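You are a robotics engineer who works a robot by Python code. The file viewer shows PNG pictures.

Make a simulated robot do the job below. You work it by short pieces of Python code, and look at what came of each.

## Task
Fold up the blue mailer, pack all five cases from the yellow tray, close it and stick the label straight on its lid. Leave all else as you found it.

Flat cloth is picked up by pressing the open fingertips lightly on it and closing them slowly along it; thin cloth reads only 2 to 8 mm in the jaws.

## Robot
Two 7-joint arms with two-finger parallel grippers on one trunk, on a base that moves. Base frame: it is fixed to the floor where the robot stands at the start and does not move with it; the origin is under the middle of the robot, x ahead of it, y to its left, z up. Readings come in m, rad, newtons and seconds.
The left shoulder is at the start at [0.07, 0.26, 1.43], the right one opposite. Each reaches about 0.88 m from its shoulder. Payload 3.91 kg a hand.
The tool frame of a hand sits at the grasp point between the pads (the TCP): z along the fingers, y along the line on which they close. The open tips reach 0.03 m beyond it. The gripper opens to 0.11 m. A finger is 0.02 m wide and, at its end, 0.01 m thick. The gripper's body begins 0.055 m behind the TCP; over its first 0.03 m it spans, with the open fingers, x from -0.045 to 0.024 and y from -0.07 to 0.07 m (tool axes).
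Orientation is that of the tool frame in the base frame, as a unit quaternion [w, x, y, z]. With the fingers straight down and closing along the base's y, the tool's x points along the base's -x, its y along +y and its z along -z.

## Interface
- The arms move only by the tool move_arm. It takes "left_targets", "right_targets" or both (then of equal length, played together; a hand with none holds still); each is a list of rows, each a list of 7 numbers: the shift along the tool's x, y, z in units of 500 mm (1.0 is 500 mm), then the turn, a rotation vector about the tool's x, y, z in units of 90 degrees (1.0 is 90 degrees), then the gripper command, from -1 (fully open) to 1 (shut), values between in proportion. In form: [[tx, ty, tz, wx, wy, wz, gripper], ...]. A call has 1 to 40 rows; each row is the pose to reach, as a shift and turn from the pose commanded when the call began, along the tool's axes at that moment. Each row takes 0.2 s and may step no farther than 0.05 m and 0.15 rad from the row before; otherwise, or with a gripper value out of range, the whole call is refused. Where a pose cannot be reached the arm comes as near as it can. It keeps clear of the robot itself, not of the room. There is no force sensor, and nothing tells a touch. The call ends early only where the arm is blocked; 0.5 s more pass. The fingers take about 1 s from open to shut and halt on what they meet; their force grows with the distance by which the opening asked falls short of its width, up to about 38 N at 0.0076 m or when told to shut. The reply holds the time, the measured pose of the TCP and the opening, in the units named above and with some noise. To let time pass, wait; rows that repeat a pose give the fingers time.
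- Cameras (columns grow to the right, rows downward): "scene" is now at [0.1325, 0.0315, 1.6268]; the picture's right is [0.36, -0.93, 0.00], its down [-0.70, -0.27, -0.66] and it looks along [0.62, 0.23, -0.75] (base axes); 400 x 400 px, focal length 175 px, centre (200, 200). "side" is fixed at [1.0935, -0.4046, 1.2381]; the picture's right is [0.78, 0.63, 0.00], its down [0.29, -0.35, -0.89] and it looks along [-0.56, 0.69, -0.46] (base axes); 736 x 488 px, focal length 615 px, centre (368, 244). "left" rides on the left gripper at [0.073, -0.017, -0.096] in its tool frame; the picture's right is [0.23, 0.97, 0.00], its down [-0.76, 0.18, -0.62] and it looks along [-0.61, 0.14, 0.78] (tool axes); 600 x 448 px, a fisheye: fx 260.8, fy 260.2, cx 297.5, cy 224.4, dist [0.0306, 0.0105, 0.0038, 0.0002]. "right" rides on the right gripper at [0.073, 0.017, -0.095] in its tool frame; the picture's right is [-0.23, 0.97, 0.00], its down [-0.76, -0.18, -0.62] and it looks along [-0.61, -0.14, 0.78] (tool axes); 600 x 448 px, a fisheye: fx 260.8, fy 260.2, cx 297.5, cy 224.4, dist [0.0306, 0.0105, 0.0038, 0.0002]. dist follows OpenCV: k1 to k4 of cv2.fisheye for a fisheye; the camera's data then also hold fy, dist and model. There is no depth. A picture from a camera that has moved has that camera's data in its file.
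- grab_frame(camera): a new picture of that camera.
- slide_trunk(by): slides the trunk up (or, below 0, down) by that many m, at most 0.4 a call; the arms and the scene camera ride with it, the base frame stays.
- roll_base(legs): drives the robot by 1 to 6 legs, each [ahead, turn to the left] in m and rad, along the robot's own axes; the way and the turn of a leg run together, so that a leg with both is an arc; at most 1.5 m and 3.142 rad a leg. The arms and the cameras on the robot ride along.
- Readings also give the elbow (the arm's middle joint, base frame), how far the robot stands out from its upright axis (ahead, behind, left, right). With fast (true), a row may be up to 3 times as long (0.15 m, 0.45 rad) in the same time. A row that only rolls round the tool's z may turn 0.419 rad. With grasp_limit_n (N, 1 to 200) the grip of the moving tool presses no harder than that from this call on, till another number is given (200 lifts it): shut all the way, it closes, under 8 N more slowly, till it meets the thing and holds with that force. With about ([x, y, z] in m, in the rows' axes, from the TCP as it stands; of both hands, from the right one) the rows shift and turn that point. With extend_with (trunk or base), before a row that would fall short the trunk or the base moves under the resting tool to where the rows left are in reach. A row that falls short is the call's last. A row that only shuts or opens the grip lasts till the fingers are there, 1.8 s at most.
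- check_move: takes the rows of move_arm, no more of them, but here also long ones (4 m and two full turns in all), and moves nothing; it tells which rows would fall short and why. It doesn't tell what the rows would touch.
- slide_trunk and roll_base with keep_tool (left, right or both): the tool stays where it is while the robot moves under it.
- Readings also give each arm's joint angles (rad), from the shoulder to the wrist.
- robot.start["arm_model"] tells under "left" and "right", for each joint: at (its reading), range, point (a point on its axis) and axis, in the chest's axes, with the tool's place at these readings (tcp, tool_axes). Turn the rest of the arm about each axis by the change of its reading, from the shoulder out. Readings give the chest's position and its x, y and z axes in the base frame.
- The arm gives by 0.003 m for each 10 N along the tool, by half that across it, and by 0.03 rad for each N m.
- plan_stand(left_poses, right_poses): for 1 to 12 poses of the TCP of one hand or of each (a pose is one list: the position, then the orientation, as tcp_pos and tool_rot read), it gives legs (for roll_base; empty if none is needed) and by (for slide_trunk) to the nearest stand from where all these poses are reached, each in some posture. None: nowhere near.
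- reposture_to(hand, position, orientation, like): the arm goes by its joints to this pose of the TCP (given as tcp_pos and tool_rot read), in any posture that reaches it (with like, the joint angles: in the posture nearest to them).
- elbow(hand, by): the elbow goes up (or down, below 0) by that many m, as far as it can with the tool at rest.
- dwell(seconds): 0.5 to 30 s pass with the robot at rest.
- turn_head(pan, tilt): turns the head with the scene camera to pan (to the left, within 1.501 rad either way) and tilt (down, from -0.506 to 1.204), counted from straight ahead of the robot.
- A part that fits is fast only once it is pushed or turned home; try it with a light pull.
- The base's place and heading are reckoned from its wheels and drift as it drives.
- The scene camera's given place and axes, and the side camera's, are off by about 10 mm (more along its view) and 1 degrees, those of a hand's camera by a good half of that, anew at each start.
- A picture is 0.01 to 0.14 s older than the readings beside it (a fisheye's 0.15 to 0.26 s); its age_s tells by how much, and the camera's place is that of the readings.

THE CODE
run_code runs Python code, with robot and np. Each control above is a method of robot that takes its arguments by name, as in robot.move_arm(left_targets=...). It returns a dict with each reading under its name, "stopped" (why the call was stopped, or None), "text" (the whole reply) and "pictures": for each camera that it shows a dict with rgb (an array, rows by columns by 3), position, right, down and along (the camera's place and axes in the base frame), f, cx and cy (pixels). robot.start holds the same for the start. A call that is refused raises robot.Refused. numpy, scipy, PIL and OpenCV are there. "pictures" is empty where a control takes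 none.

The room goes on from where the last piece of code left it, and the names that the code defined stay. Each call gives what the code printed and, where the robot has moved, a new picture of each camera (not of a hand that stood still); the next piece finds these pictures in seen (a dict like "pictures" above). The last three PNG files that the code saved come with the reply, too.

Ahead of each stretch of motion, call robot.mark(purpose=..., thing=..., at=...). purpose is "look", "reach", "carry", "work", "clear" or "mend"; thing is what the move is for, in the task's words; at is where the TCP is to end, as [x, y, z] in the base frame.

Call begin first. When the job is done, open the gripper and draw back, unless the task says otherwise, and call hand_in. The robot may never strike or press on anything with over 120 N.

Request:
begin()

```text
The code runs in /workdir/runs/start0.
t: 0.0
left_tcp_pos: [0.4871, 0.286, 0.911]
left_tool_rot: [0.0, 0.0, 1.0, 0.0]
left_gripper_width: 0.1099
left_joint angles: [0.206, 0.023, 0.033, 1.58, 0.073, -1.785, -0.108]
left_elbow: [0.1734, 0.2697, 1.0655]
right_tcp_pos: [0.4464, -0.1001, 0.9381]
right_tool_rot: [0.0, 0.0, 1.0, 0.0]
right_gripper_width: 0.1098
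right_joint angles: [0.182, -0.07, -0.407, 1.681, 0.028, -1.874, 0.386]
right_elbow: [0.1658, -0.2247, 1.0656]
trunk travel left (down, up): [-0.94, 0.0]
robot x, y, heading: [-0.0012, -0.0002, -0.003]
stands out: [0.531, 0.284, 0.356, 0.323]
chest position: [-0.0002, -0.0001, 1.4307]
chest axes: [[1.0, 0.0, -0.0001], [0.0, 1.0, -0.0001], [0.0001, 0.0001, 1.0]]
head pan, tilt: [0.365, 0.852]
at 0 s; pictures: scene, right, left, side
```

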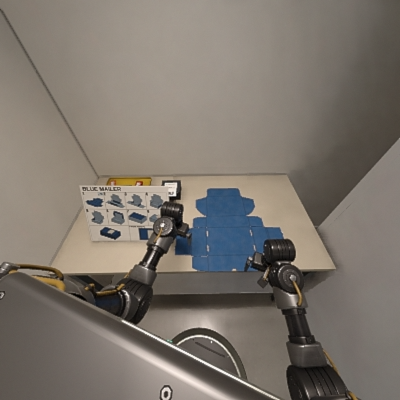

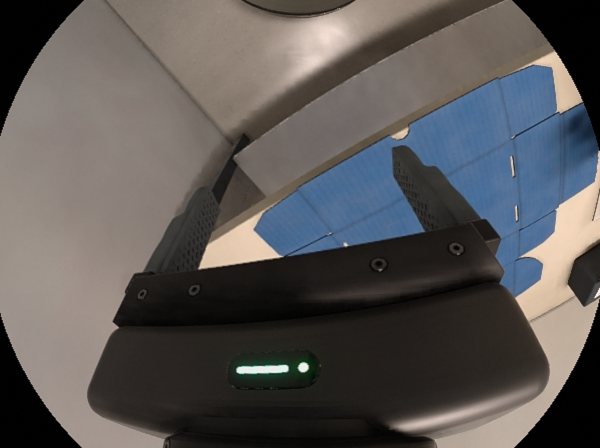

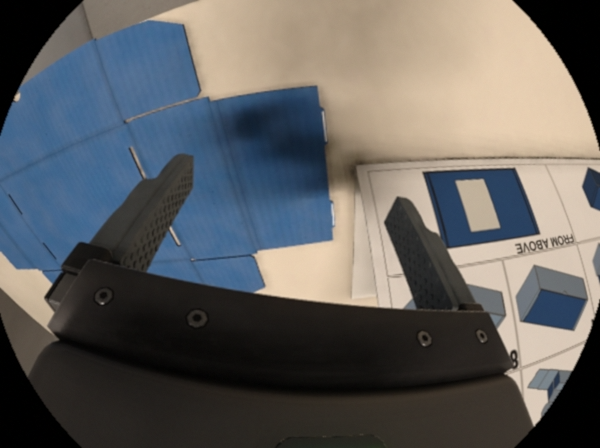

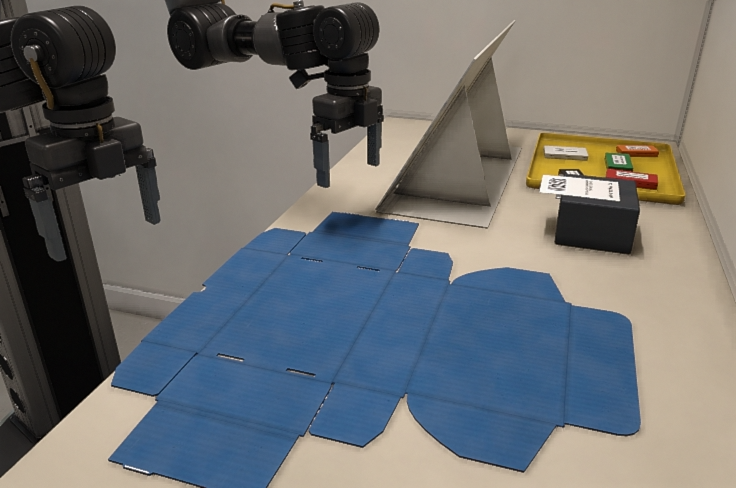

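```python
from PIL import Image
import cv2, json, os
print(robot.start.keys())
for k,v in robot.start.items():
    if k not in('pictures','text'): print(k, v)
P=robot.start['pictures']
for c in P:
    print(c,{k:(v if k!='rgb' else v.shape) for k,v in P[c].items()})
def up(img,box,s,name):
    x0,y0,x1,y1=box
    im=Image.fromarray(img[y0:y1,x0:x1]).resize((int((x1-x0)*s),int((y1-y0)*s)),Image.LANCZOS); im.save(name)
up(P['scene']['rgb'],(60,160,220,260),8,'a.png')
up(P['left']['rgb'],(330,130,600,448),3.5,'b.png')
up(P['side']['rgb'],(500,100,736,280),5,'c.png')
print(os.getcwd(), os.listdir('.'))
```

```text
dict_keys(['stopped', 'text', 't', 'left_tcp_pos', 'left_tool_rot', 'left_gripper_width', 'left_joint angles', 'left_elbow', 'right_tcp_pos', 'right_tool_rot', 'right_gripper_width', 'right_joint angles', 'right_elbow', 'trunk travel left (down, up)', 'robot x, y, heading', 'stands out', 'chest position', 'chest axes', 'head pan, tilt', 'pictures', 'arm_model'])
stopped None
t 0.0
left_tcp_pos [0.4871, 0.286, 0.911]
left_tool_rot [0.0, 0.0, 1.0, 0.0]
left_gripper_width 0.1099
left_joint angles [0.206, 0.023, 0.033, 1.58, 0.073, -1.785, -0.108]
left_elbow [0.1734, 0.2697, 1.0655]
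right_tcp_pos [0.4464, -0.1001, 0.9381]
right_tool_rot [0.0, 0.0, 1.0, 0.0]
right_gripper_width 0.1098
right_joint angles [0.182, -0.07, -0.407, 1.681, 0.028, -1.874, 0.386]
right_elbow [0.1658, -0.2247, 1.0656]
trunk travel left (down, up) [-0.94, 0.0]
robot x, y, heading [-0.0012, -0.0002, -0.003]
stands out [0.531, 0.284, 0.356, 0.323]
chest position [-0.0002, -0.0001, 1.4307]
chest axes [[1.0, 0.0, -0.0001], [0.0, 1.0, -0.0001], [0.0001, 0.0001, 1.0]]
head pan, tilt [0.365, 0.852]
arm_model {'left': {'at': [0.20543, 0.02286, 0.03246, 1.57865, 0.07383, -1.78547, -0.10856], 'range': [[-1.15192, 2.96706], [-0.40143, 2.56563], [-2.56563, 2.56563], [0.03491, 2.51327], [-1.46608, 1.46608], [-2.00713, 2.00713], [-3.00197, 3.00197]], 'point': [[0.0698, 0.1877, 0.0001], [0.0698, 0.2601, 0.0001], [0.093, 0.2627, -0.111], [0.1774, 0.2697, -0.3639], [0.4106, 0.2779, -0.3449], [0.4859, 0.2862, -0.3284], [0.4859, 0.2862, -0.3834]], 'axis': [[0.0, -1.0, -0.0001], [0.9789, 0.0, 0.2041], [-0.2041, -0.0229, 0.9787], [0.0365, -0.9992, -0.0157], [-0.2118, -0.0231, 0.977], [0.1084, -0.9941, 0.0], [-0.0001, 0.0, 1.0]], 'slides': [False, False, False, False, False, False, False], 'tcp': [0.4859, 0.2862, -0.5184], 'tool_axes': [[-1.0, 0.0, -0.0001], [0.0, 1.0, 0.0], [0.0001, 0.0, -1.0]]}, 'right': {'at': [0.18186, -0.06981, -0.40736, 1.68093, 0.02793, -1.87518, 0.38624], 'range': [[-1.15192, 2.96706], [-0.40143, 2.56563], [-2.56563, 2.56563], [0.03491, 2.51327], [-1.46608, 1.46608], [-2.00713, 2.00713], [-3.00197, 3.00197]], 'point': [[0.0698, -0.1879, 0.0001], [0.0698, -0.2602, 0.0001], [0.0903, -0.2523, -0.1113], [0.166, -0.2216, -0.3652], [0.3771, -0.1287, -0.3252], [0.4456, -0.1009, -0.3019], [0.4457, -0.1009, -0.3569]], 'axis': [[0.0, -1.0, -0.0001], [-0.9835, 0.0, -0.1809], [0.1805, 0.0697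, -0.9811], [0.4012, -0.916, 0.0087], [0.2781, 0.1128, -0.9539], [0.3766, -0.9264, 0.0003], [0.0004, -0.0001, -1.0]], 'slides': [False, False, False, False, False, False, False], 'tcp': [0.4457, -0.1009, -0.4919], 'tool_axes': [[-1.0, 0.0001, -0.0004], [0.0001, 1.0, -0.0001], [0.0004, -0.0001, -1.0]]}}
scene {'position': array([0.1325, 0.0315, 1.6268]), 'right': array([ 0.3564, -0.9343,  0.    ]), 'down': array([-0.7028, -0.2681, -0.6589]), 'along': array([ 0.6157,  0.2348, -0.7522]), 'f': 175.0, 'cx': 200.0, 'cy': 200.0, 'age_s': 0.039, 'rgb': (400, 400, 3)}
right {'position': array([ 0.3723, -0.0834,  1.0341]), 'right': array([ 2.272e-01,  9.738e-01, -7.000e-04]), 'down': array([ 0.7613, -0.1771,  0.6238]), 'along': array([ 0.6073, -0.1423, -0.7816]), 'f': 260.8, 'cx': 297.5, 'cy': 224.4, 'fy': 260.2, 'dist': array([0.0306, 0.0105, 0.0038, 0.0002]), 'model': 'fisheye', 'age_s': 0.21, 'rgb': (448, 600, 3)}
left {'position': array([0.4131, 0.2686, 1.0067]), 'right': array([-2.279e-01,  9.737e-01,  5.000e-04]), 'down': array([0.7615, 0.1779, 0.6232]), 'along': array([ 0.6068,  0.1424, -0.7821]), 'f': 260.8, 'cx': 297.5, 'cy': 224.4, 'fy': 260.2, 'dist': array([0.0306, 0.0105, 0.0038, 0.0002]), 'model': 'fisheye', 'age_s': 0.214, 'rgb': (448, 600, 3)}
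side {'position': array([ 1.0935, -0.4046,  1.2381]), 'right': array([0.7763, 0.6304, 0.    ]), 'down': array([ 0.2877, -0.3542, -0.8898]), 'along': array([-0.561 ,  0.6907, -0.4563]), 'f': 615.1, 'cx': 368.0, 'cy': 244.0, 'age_s': 0.061, 'rgb': (488, 736, 3)}
/workdir/runs/start0 ['now.json', '.link', '.new', 'a.png', '.mark', 'c.png', '.shown', 'printed.txt', 'pics', 'b.png']
at 0 s; pictures: a.png, b.png, c.png
```

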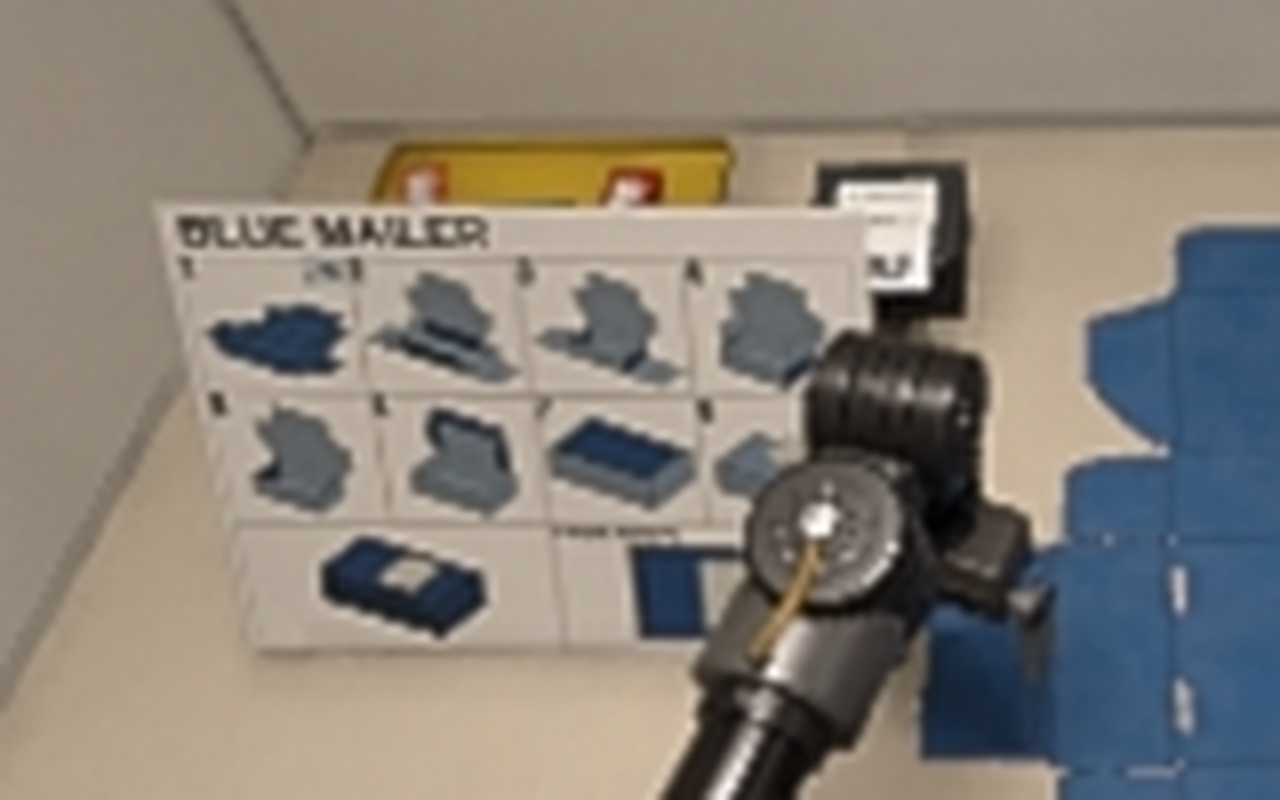

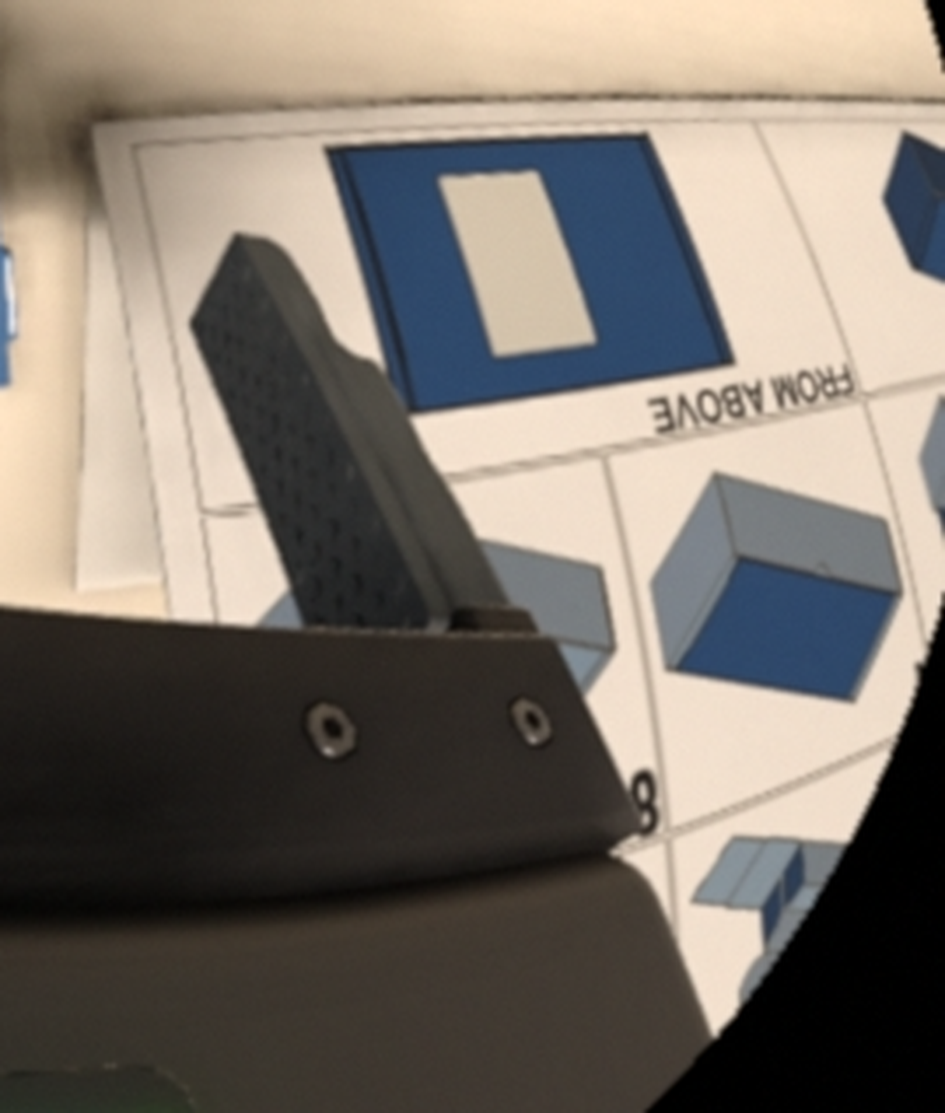

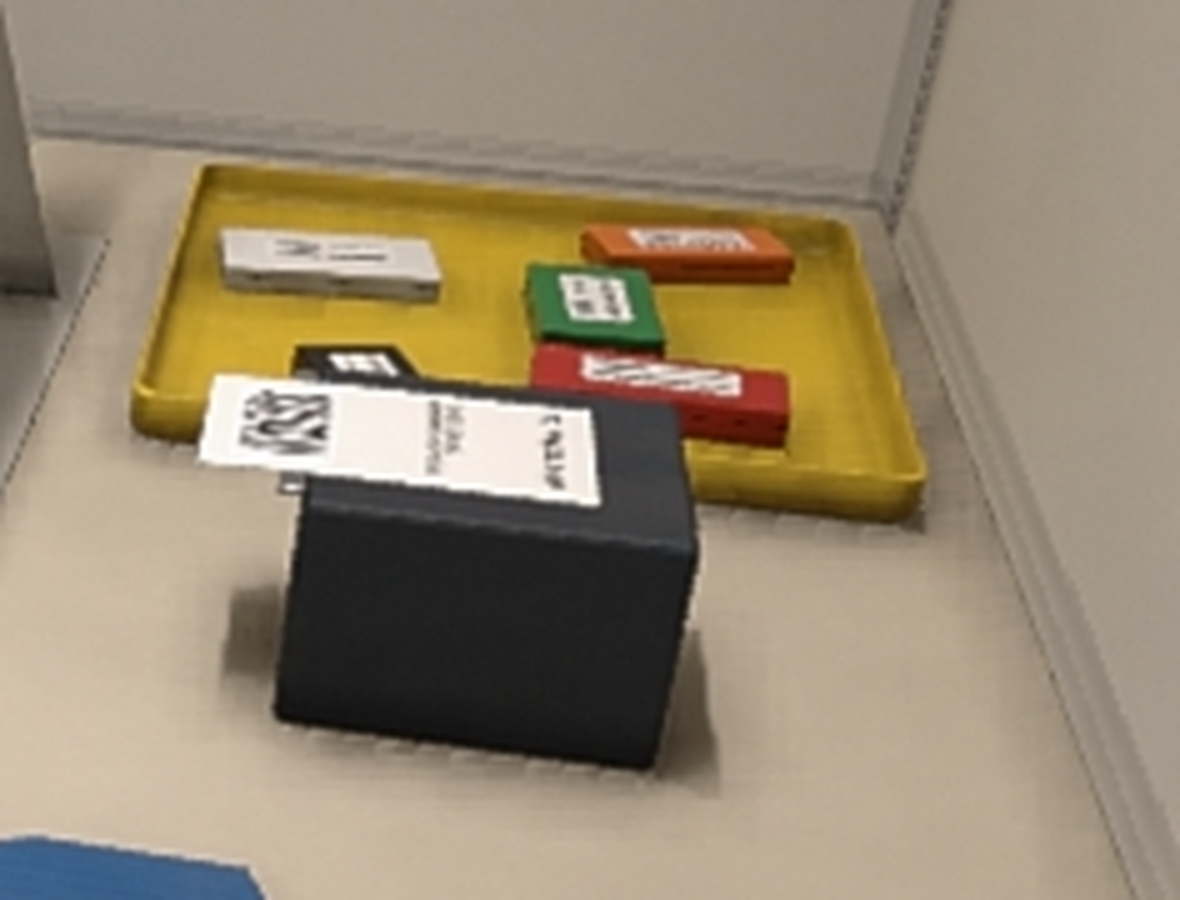

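```python
from scipy.spatial.transform import Rotation as Rot
from scipy.optimize import least_squares
np.set_printoptions(precision=4,suppress=True,linewidth=150)
def camR(c): return np.array([c['right'],c['down'],c['along']]).T
def proj(c,X):
    X=np.atleast_2d(np.array(X,float)); p=(X-c['position'])@camR(c)
    if c.get('model')=='fisheye':
        r=np.hypot(p[:,0],p[:,1])+1e-12; th=np.arctan2(r,p[:,2]); k=c['dist']
        td=th*(1+k[0]*th**2+k[1]*th**4+k[2]*th**6+k[3]*th**8)
        return np.c_[c['f']*td*p[:,0]/r+c['cx'],c['fy']*td*p[:,1]/r+c['cy']]
    return np.c_[c['f']*p[:,0]/p[:,2]+c['cx'],c['f']*p[:,1]/p[:,2]+c['cy']]
def ray(c,u,v):
    if c.get('model')=='fisheye':
        x=(u-c['cx'])/c['f']; y=(v-c['cy'])/c['fy']; td=np.hypot(x,y)+1e-12; th=td;k=c['dist']
        for _ in range(20): th=td/(1+k[0]*th**2+k[1]*th**4+k[2]*th**6+k[3]*th**8)
        d=np.array([np.sin(th)*x/td,np.sin(th)*y/td,np.cos(th)])
    else: d=np.array([(u-c['cx'])/c['f'],(v-c['cy'])/c['f'],1.0])
    d=camR(c)@d; return d/np.linalg.norm(d)
def onz(c,u,v,z):
    d=ray(c,u,v); return c['position']+d*(z-c['position'][2])/d[2]
def tri(obs):
    A=np.zeros((3,3));b=np.zeros(3)
    for c,u,v in obs:
        d=ray(c,u,v);M=np.eye(3)-np.outer(d,d);A+=M;b+=M@c['position']
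    X=np.linalg.solve(A,b)
    return X,[round(float(np.linalg.norm(np.cross(X-c['position'],ray(c,u,v)))),4) for c,u,v in obs]
from PIL import ImageDraw
def upg(img,box,s,name,step=20):
    x0,y0,x1,y1=box
    im=Image.fromarray(img[y0:y1,x0:x1]).resize((int((x1-x0)*s),int((y1-y0)*s)),Image.BICUBIC)
    d=ImageDraw.Draw(im)
    for x in range((x0//step+1)*step,x1,step):
        X=(x-x0+.5)*s; d.line([X,0,X,8],fill=(255,0,0)); d.text((X+2,8),str(x),fill=(255,0,0))
    for y in range((y0//step+1)*step,y1,step):
        Y=(y-y0+.5)*s; d.line([0,Y,8,Y],fill=(255,0,0)); d.text((10,Y-4),str(y),fill=(255,0,0))
    im.save(name)
up(P['side']['rgb'],(90,190,660,488),2.5,'a.png')
up(P['right']['rgb'],(230,40,600,310),3.5,'b.png')
up(P['left']['rgb'],(0,0,370,310),3.5,'c.png')
print(tri([(P['side'],332,212),(P['left'],317,86)]))
print(tri([(P['side'],419,223),(P['left'],333,239)]))
print(tri([(P['side'],204,290),(P['right'],400,134),(P['scene'],234,269.5)]))
```

```text
(array([0.4416, 0.2929, 0.8095]), [0.0053, 0.0053])
(array([0.5831, 0.3495, 0.8076]), [0.0053, 0.0053])
(array([ 0.4682, -0.0031,  0.8016]), [0.0121, 0.0021, 0.0101])
at 0 s; pictures: a.png, b.png, c.png
```

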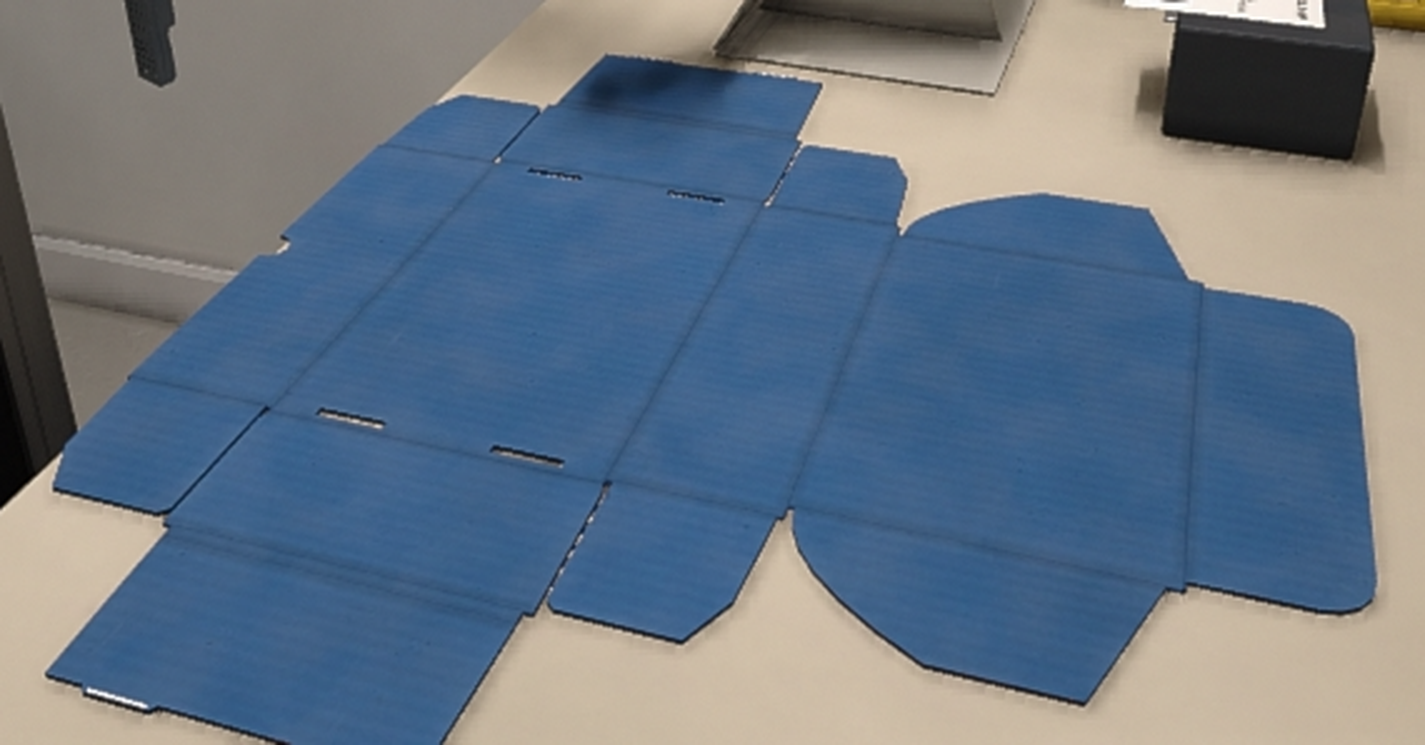

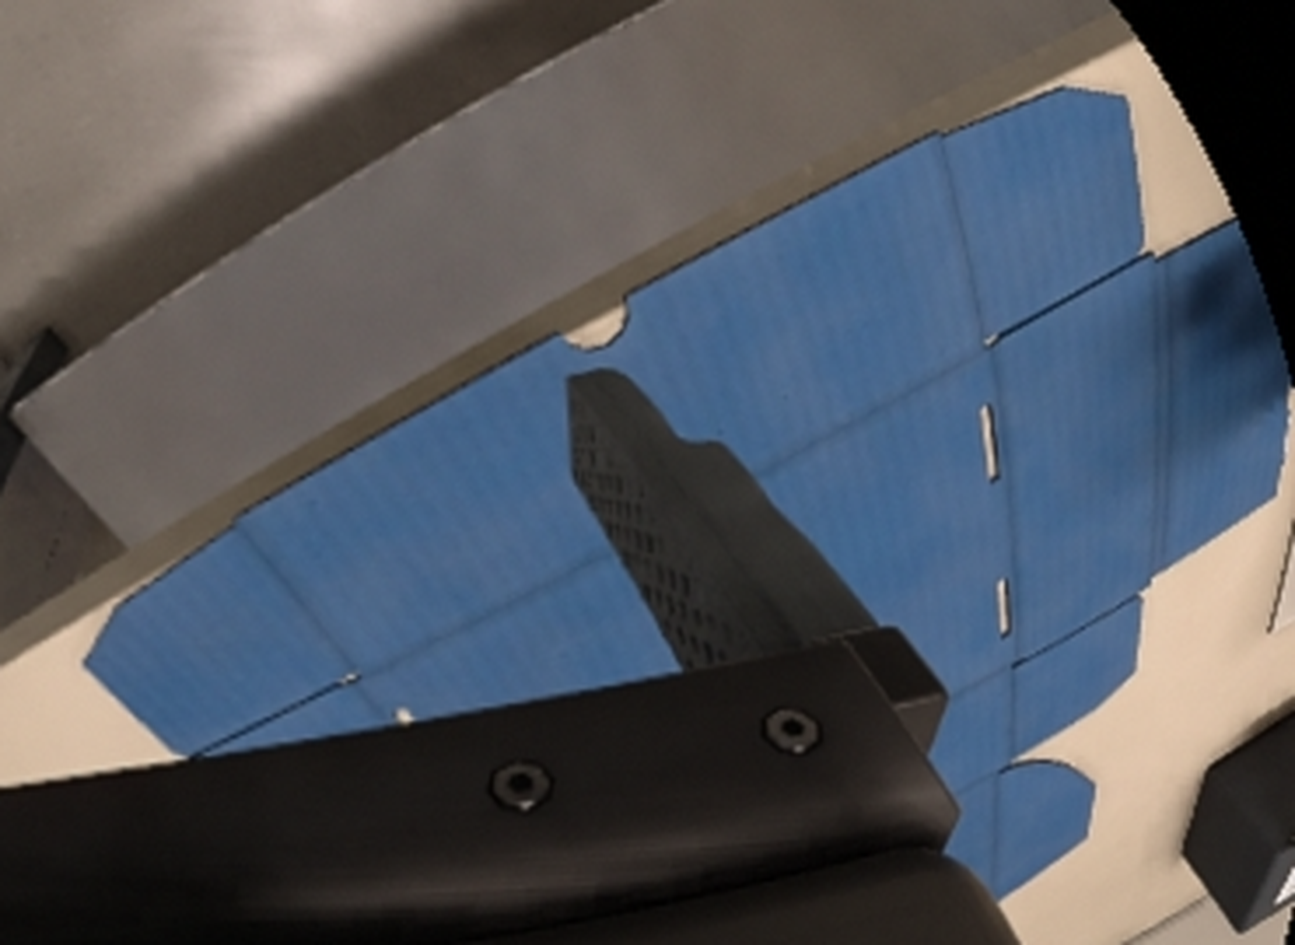

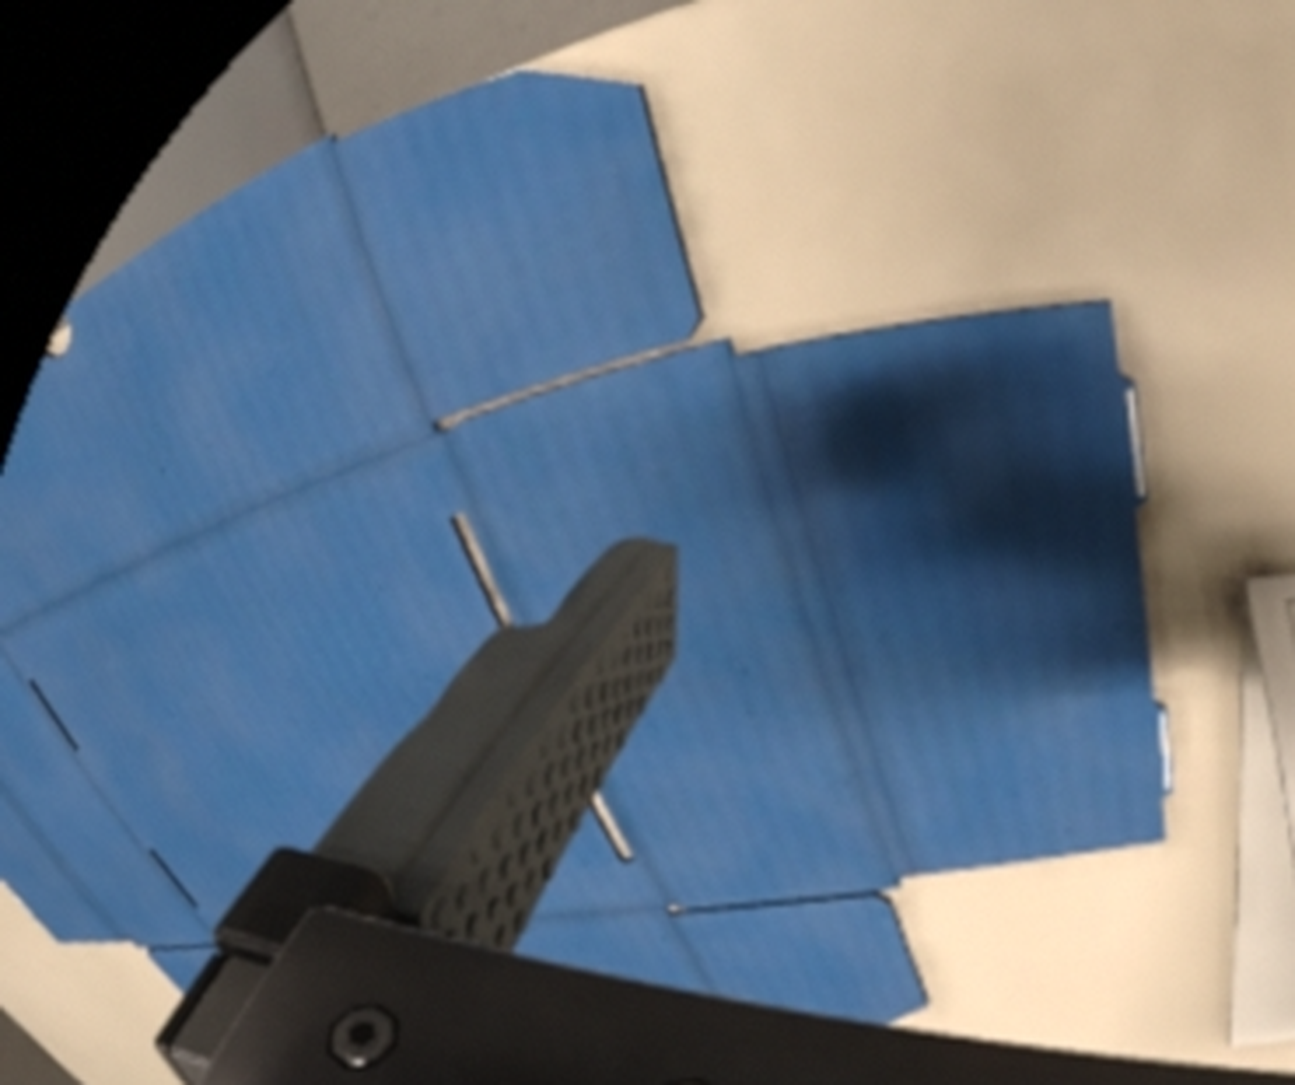

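```python
def S(x,y): return (x/2.5+90-.5,y/2.5+190-.5)
def Rr(x,y): return (x/3.5+230-.5,y/3.5+40-.5)
def Ll(x,y): return (x/3.5-.5,y/3.5-.5)
obs={'side':{'FL':S(497,160),'FR':S(266,409),'BL':S(767,205),'BR':S(608,484),'LIF':S(606,55),'LIB':S(821,84),
 'sLF0':S(527,171),'sLF1':S(581,178),'sLB0':S(667,193),'sLB1':S(724,201),'sRF0':S(318,411),'sRF1':S(384,425),'sRB0':S(491,449),'sRB1':S(564,464),
 'FTL':S(381,146),'FTR':S(128,378),'nL':S(281,238),'nR':S(259,256),'eFR':S(54,487),'eBL':S(895,156)},
 'right':{'FL':Rr(990,341),'FR':Rr(350,679),'BL':Rr(1014,666),'sLF0':Rr(985,405),'sLF1':Rr(994,478),'sLB0':Rr(1001,579),'sLB1':Rr(1006,636),
 'FTL':Rr(940,131),'FTR':Rr(233,520),'nL':Rr(626,298),'nR':Rr(556,333),'LIB':Rr(1276,495),'eFR':Rr(84,661),'eFL':Rr(1126,97),'eBL':Rr(1136,672)},
 'left':{'FL':Ll(440,427),'BL':Ll(674,909),'LIF':Ll(1109,299),'LIB':Ll(1164,838),'sLF0':Ll(458,514),'sLB1':Ll(629,859),'sRF0':Ll(33,681),'sRF1':Ll(76,749),'sRB0':Ll(152,850),'sRB1':Ll(195,906),'FTL':Ll(333,136),'eFL':Ll(642,86),'eBL':Ll(927,1001)}}
names=sorted({k for c in obs for k in obs[c]})
def adj(c,d):
    c=dict(c); R=camR(c); c['position']=c['position']+R@d[:3]; R=R@Rot.from_rotvec(d[3:6]).as_matrix()
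    c['right'],c['down'],c['along']=R.T; return c
cams=list(obs)
def res(x):
    r=[]; z=x[18]; pts=x[19:].reshape(-1,2)
    for i,c in enumerate(cams):
        d=x[6*i:6*i+6]; cc=adj(P[c],d)
        for k,uv in obs[c].items():
            r+=list((proj(cc,[*pts[names.index(k)],z])[0]-uv)/0.6)
        s=1 if c=='side' else .55
        r+=list(d[:3]/(0.006*s))+list(d[3:]/(0.010*s))
    return np.array(r)
x0=np.r_[np.zeros(18),0.805,np.concatenate([onz(P[[c for c in cams if k in obs[c]][0]],*obs[[c for c in cams if k in obs[c]][0]][k],0.805)[:2] for k in names])]
sol=least_squares(res,x0); x=sol.x
print(x[:18].reshape(3,6),x[18],np.sqrt(np.mean(sol.fun**2)))
cov=np.linalg.inv(sol.jac.T@sol.jac); print('sd z',np.sqrt(cov[18,18]))
pts=dict(zip(names,x[19:].reshape(-1,2)))
for k in names: print(k,pts[k])
D={c:x[6*i:6*i+6] for i,c in enumerate(cams)}; D['scene']=np.zeros(6)
e=(pts['BL']+pts['BR']-pts['FL']-pts['FR']); e2=(pts['FL']+pts['BL']-pts['FR']-pts['BR'])
print(np.degrees(np.arctan2(e[1],e[0])),np.degrees(np.arctan2(e2[1],e2[0]))-90,np.linalg.norm(e)/2,np.linalg.norm(e2)/2)
upg(P['side']['rgb'],(10,150,190,280),7,'a.png',10)
upg(P['side']['rgb'],(290,90,410,200),8,'b.png',10)
```

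```text
[[ 0.0002  0.0051  0.0035 -0.0038 -0.0095  0.0028]
 [-0.0008  0.0052 -0.0061  0.0008 -0.0064 -0.0033]
 [ 0.0006 -0.0038  0.005   0.0014  0.0058  0.0062]] 0.8010850533564016 0.5683613331527588
sd z 0.0027928176538006746
BL [0.6447 0.1987]
BR [ 0.7365 -0.0345]
FL [0.4894 0.138 ]
FR [ 0.5811 -0.0949]
FTL [0.4197 0.1086]
FTR [ 0.5102 -0.1204]
LIB [0.5775 0.3459]
LIF [0.437  0.2908]
eBL [0.6701 0.2896]
eFL [0.4082 0.1865]
eFR [ 0.5538 -0.1838]
nL [0.4615 0.0039]
nR [ 0.469  -0.0169]
sLB0 [0.5929 0.1722]
sLB1 [0.6244 0.1853]
sLF0 [0.5128 0.141 ]
sLF1 [0.5435 0.1535]
sRB0 [ 0.6813 -0.0495]
sRB1 [ 0.7127 -0.0371]
sRF0 [ 0.6007 -0.0803]
sRF1 [ 0.6315 -0.0685]
21.295818364415695 21.47962152074112 0.16671923062671073 0.25047835923360995
at 0 s; pictures: a.png, b.png
```

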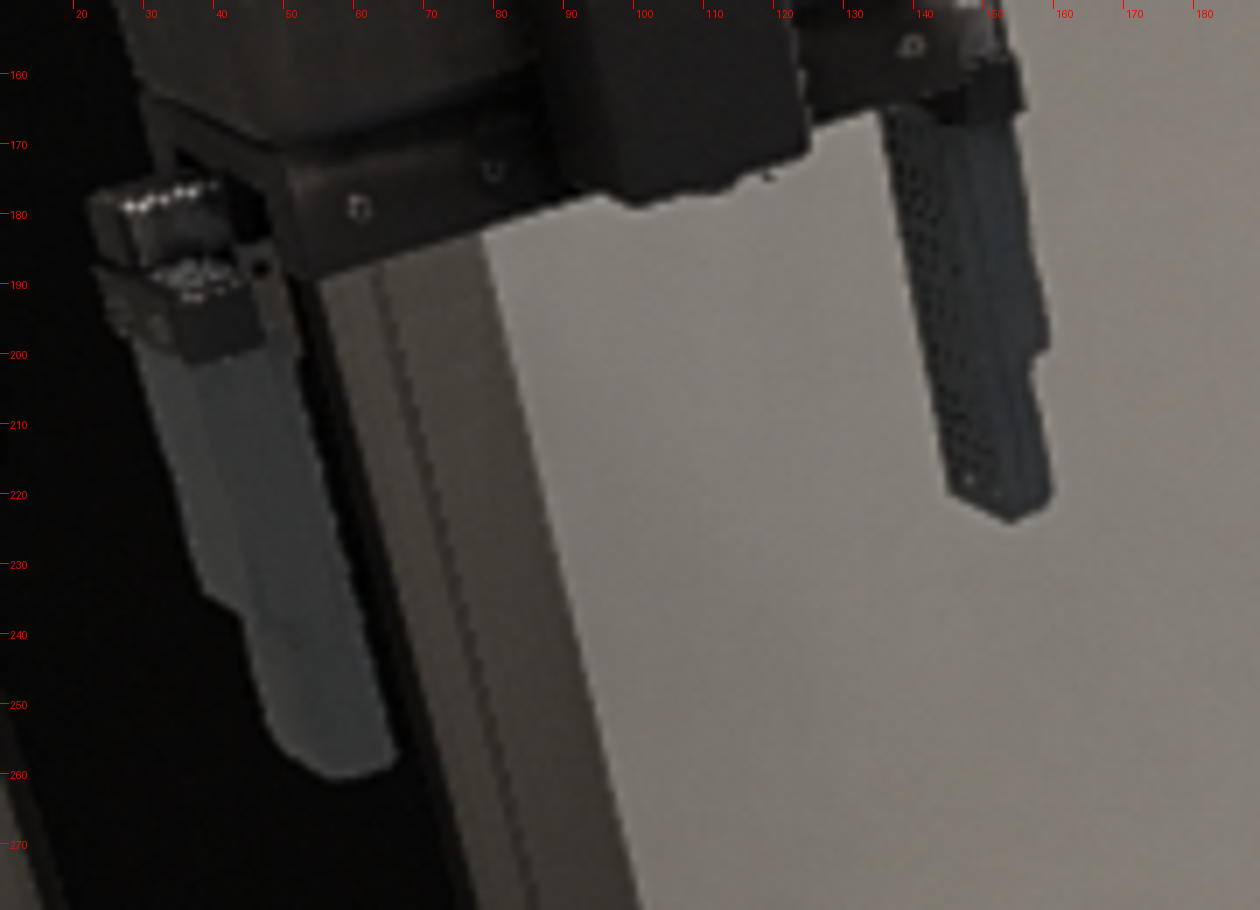

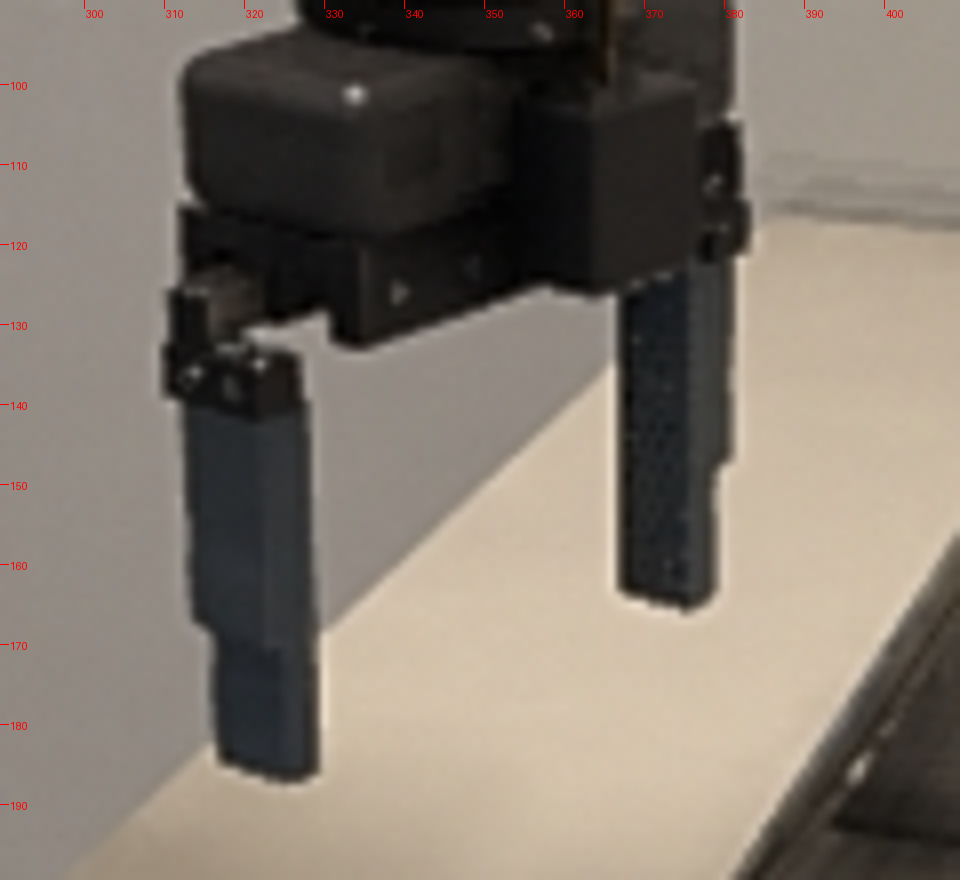

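```python
def q2R(q): return Rot.from_quat([q[1],q[2],q[3],q[0]]).as_matrix()
def R2q(R): q=Rot.from_matrix(R).as_quat(); return [q[3],q[0],q[1],q[2]]
st=robot.start
def toolpt(r,h,p): return np.array(r[h+'_tcp_pos'])+q2R(r[h+'_tool_rot'])@np.array(p)
for cam,h in (('left','left'),('right','right'),('side','left'),('side','right')):
    for sy in(-1,1):
        for sx in (1,-1):
            X=toolpt(st,h,[.01*sx,.055*sy,.03]); print(cam,h,sx,sy,proj(P[cam],X)[0],proj(adj(P[cam],D[cam]),X)[0])
def multi(items,name):
    ims=[]
    for img,box,s in items:
        upg(img,box,s,'tmp_.jpg',10); ims.append(Image.open('tmp_.jpg').copy())
    W=sum(i.width for i in ims);H=max(i.height for i in ims);o=Image.new('RGB',(W,H));x=0
    for i in ims:o.paste(i,(x,0));x+=i.width
    o.save(name)
br=lambda a,g=0.6:(255*(a/255.)**g).astype(np.uint8)
multi([(br(P['left']['rgb']),(150,140,210,210),10),(br(P['left']['rgb']),(375,185,435,255),10)],'a.png')
multi([(br(P['right']['rgb']),(175,175,235,245),10),(br(P['right']['rgb']),(380,135,440,205),10)],'b.png')
```

```text
left left 1 -1 [202.2252 157.1053] [195.5509 162.7194]
left left -1 -1 [201.1386 188.1277] [195.0882 194.5495]
left left 1 1 [391.9931 196.1746] [392.457  201.5367]
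left left -1 1 [378.8432 222.0419] [378.8289 227.9346]
right right 1 -1 [204.1737 195.5375] [210.8727 188.057 ]
right right -1 -1 [217.2308 221.4333] [222.9938 213.4819]
right right 1 1 [393.8167 156.729 ] [392.7559 151.0165]
right right -1 1 [394.8074 187.6984] [393.99   181.0396]
side left 1 -1 [317.4883 189.0159] [322.8431 183.3357]
side left -1 -1 [327.0804 192.1363] [332.4667 186.3904]
side left 1 1 [362.9018 169.6866] [368.3624 164.017 ]
side left -1 1 [372.2774 172.3587] [377.7809 166.6268]
side right 1 -1 [ 54.1784 258.4212] [ 59.7791 252.4544]
side right -1 -1 [ 63.0403 263.8614] [ 68.5975 257.7995]
side right 1 1 [140.8169 225.769 ] [146.1274 219.9777]
side right -1 1 [150.0739 230.1783] [155.3652 224.303 ]
at 0 s; pictures: a.png, b.png
```

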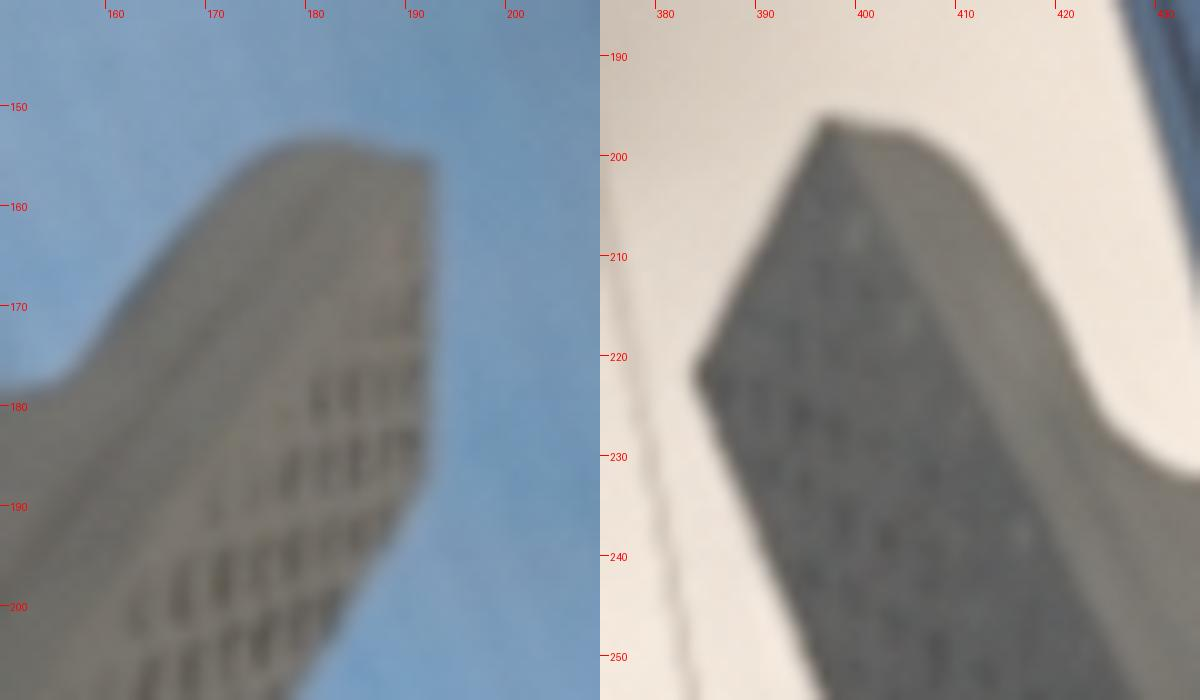

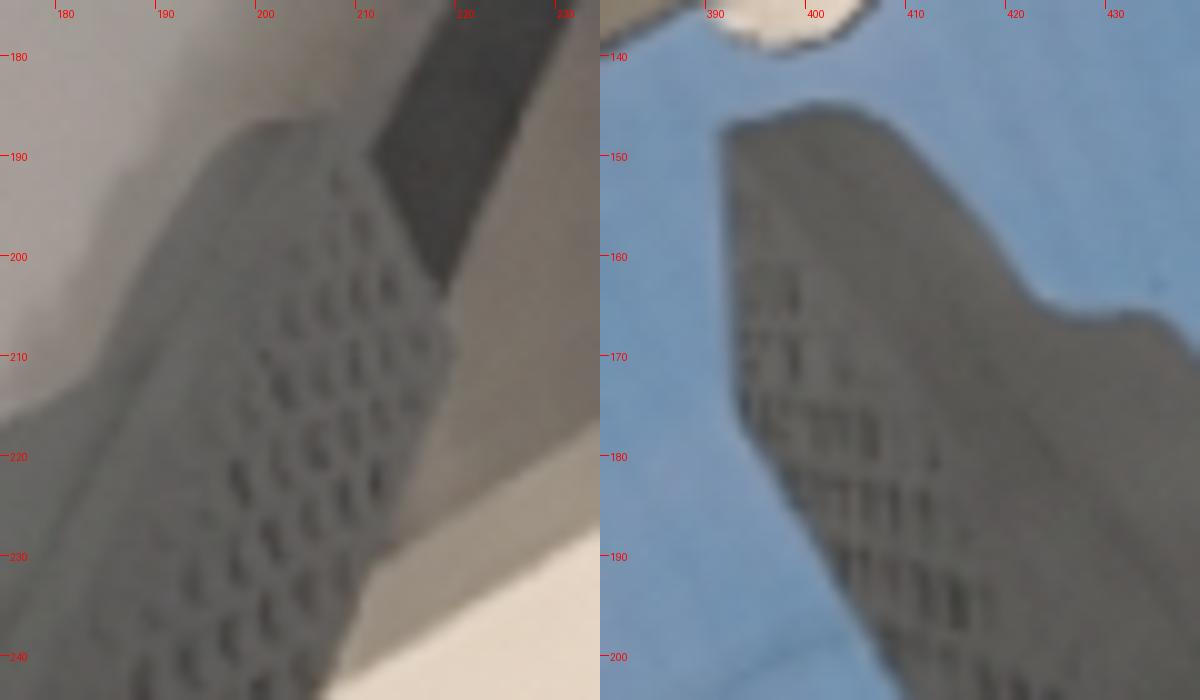

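```python
fobs=[('left','left',1,-1,192.8,155.3),('left','left',-1,-1,192.5,187.5),('left','left',1,1,396.5,195.7),('left','left',-1,1,383.5,222),
('right','right',1,-1,208.7,186),('right','right',-1,-1,220.7,210),('right','right',1,1,391.3,147.3),('right','right',-1,1,392.7,176.3),
('side','right',1,1,144.8,219.8),('side','right',-1,1,153.8,224.2),('side','right',-1,-1,66.3,258.3),('side','left',1,1,366.8,163.3),('side','left',-1,1,375.8,165.8),('side','left',-1,-1,329.3,185.8)]
def Sc(x,y): return (x/8+60-.5,y/8+160-.5)
def res2(x):
    r=list(res(x[:-3])); w,o,l=x[-3:]
    for c,h,sx,sy,u,v in fobs:
        i=cams.index(c); X=toolpt(st,h,[w*sx,o*sy,l])
        r+=list((proj(adj(P[c],x[6*i:6*i+6]),X)[0]-(u,v))/0.8)
    r+=[(w-.01)/.0005,(o-.055)/.0004,(l-.03)/.001]
    return np.array(r)
sol=least_squares(res2,np.r_[x,.01,.055,.03]); x2=sol.x
print(x2[:18].reshape(3,6),x2[18],x2[-3:],np.sqrt(np.mean(sol.fun**2)), sol.fun[-31:])
cov=np.linalg.inv(sol.jac.T@sol.jac); print('sd z',np.sqrt(cov[18,18]))
pts=dict(zip(names,x2[19:-3].reshape(-1,2)))
D={c:x2[6*i:6*i+6] for i,c in enumerate(cams)}; D['scene']=np.zeros(6)
e=(pts['BL']+pts['BR']-pts['FL']-pts['FR']); e2=(pts['FL']+pts['BL']-pts['FR']-pts['BR'])
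th0=(np.arctan2(e[1],e[0])+np.arctan2(e2[1],e2[0])-np.pi/2)/2
C0=(pts['BL']+pts['BR']+pts['FL']+pts['FR'])/4; ZB=x2[18]
print(np.degrees(th0),C0,np.linalg.norm(e)/2,np.linalg.norm(e2)/2)
# table frame: a ahead (to lid), b to left, origin at centre of box floor at start
RT=Rot.from_euler('z',th0).as_matrix()
def W(p): p=np.array(p,float); return p@RT.T+np.r_[C0,0]
def T(p): return (np.array(p,float)-np.r_[C0,0])@RT
for k in names: print(k,T([*pts[k],0])[:2])
def cam(p,name): return adj(p,D[name])
def ortho(c,z,a0,a1,b0,b1,s=1500,name=None,grid=0.05,g=1):
    A=np.arange(a1,a0,-1/s);B=np.arange(b1,b0,-1/s)
    aa,bb=np.meshgrid(A,B,indexing='ij'); X=W(np.c_[aa.ravel(),bb.ravel(),np.full(aa.size,z)])
    uv=proj(c,X).astype(np.float32).reshape(*aa.shape,2)
    o=cv2.remap(c['rgb'],uv[...,0],uv[...,1],cv2.INTER_CUBIC)
    if g!=1:o=br(o,g)
    im=Image.fromarray(o);d=ImageDraw.Draw(im,'RGBA')
    if grid:
      for a in np.arange(np.ceil(a0/grid)*grid,a1,grid):
        y=(a1-a)*s; d.line([0,y,im.width,y],fill=(255,255,0,70)); d.text((2,y),'%.3f'%a,fill=(255,0,0))
      for b in np.arange(np.ceil(b0/grid)*grid,b1,grid):
        xx=(b1-b)*s; d.line([xx,0,xx,im.height],fill=(255,255,0,70)); d.text((xx+2,2),'%.3f'%b,fill=(255,0,0))
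    if name: im.save(name)
    return im
ortho(cam(P['side'],'side'),ZB,-.2,.45,-.35,.35,2000,'a.png')
ortho(cam(P['side'],'side'),ZB,-.25,.55,.2,1.1,1400,'b.png')
ortho(cam(P['scene'],'scene'),ZB,-.5,.6,-.7,1.1,800,'c.png',.1)
```

```text
[[ 0.0007  0.0056  0.001  -0.0045 -0.0065  0.0056]
 [ 0.0012  0.0072 -0.0057  0.0004 -0.0113  0.0002]
 [ 0.0007 -0.0006  0.0086  0.0007  0.0009  0.0091]] 0.80125758600154 [0.0096 0.0555 0.03  ] 0.5961870065529851 [ 0.5962  0.5397  0.6103  0.027  -0.3451 -0.1867 -0.8275 -0.0573 -0.4378 -0.3203 -0.5539  0.3999  0.1929 -0.1831  0.3857  0.1481  0.0277 -0.004
 -0.0728 -0.3402  0.0761 -0.5496 -0.5441  0.2223 -0.4611  0.2061  0.6366  0.2113 -0.7069  1.3435  0.0243]
sd z 0.001022818884276216
21.12587039683862 [0.6163 0.0518] 0.16667797461974454 0.2505506651215632
BL [0.0831 0.1251]
BR [ 0.0836 -0.1254]
FL [-0.0835  0.1255]
FR [-0.0832 -0.1252]
FTL [-0.1591  0.1235]
FTR [-0.1587 -0.123 ]
LIB [0.074  0.2863]
LIF [-0.0765  0.2863]
eBL [0.1397 0.2002]
eFL [-0.1413  0.2002]
eFR [-0.1411 -0.198 ]
nL [-0.1587  0.0107]
nR [-0.1592 -0.0114]
sLB0 [0.0252 0.1193]
sLB1 [0.0592 0.1201]
sLF0 [-0.0607  0.1196]
sLF1 [-0.0276  0.12  ]
sRB0 [ 0.0266 -0.1192]
sRB1 [ 0.0604 -0.1192]
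sRF0 [-0.0596 -0.1186]
sRF1 [-0.0266 -0.1188]
at 0 s; pictures: a.png, b.png, c.png
```

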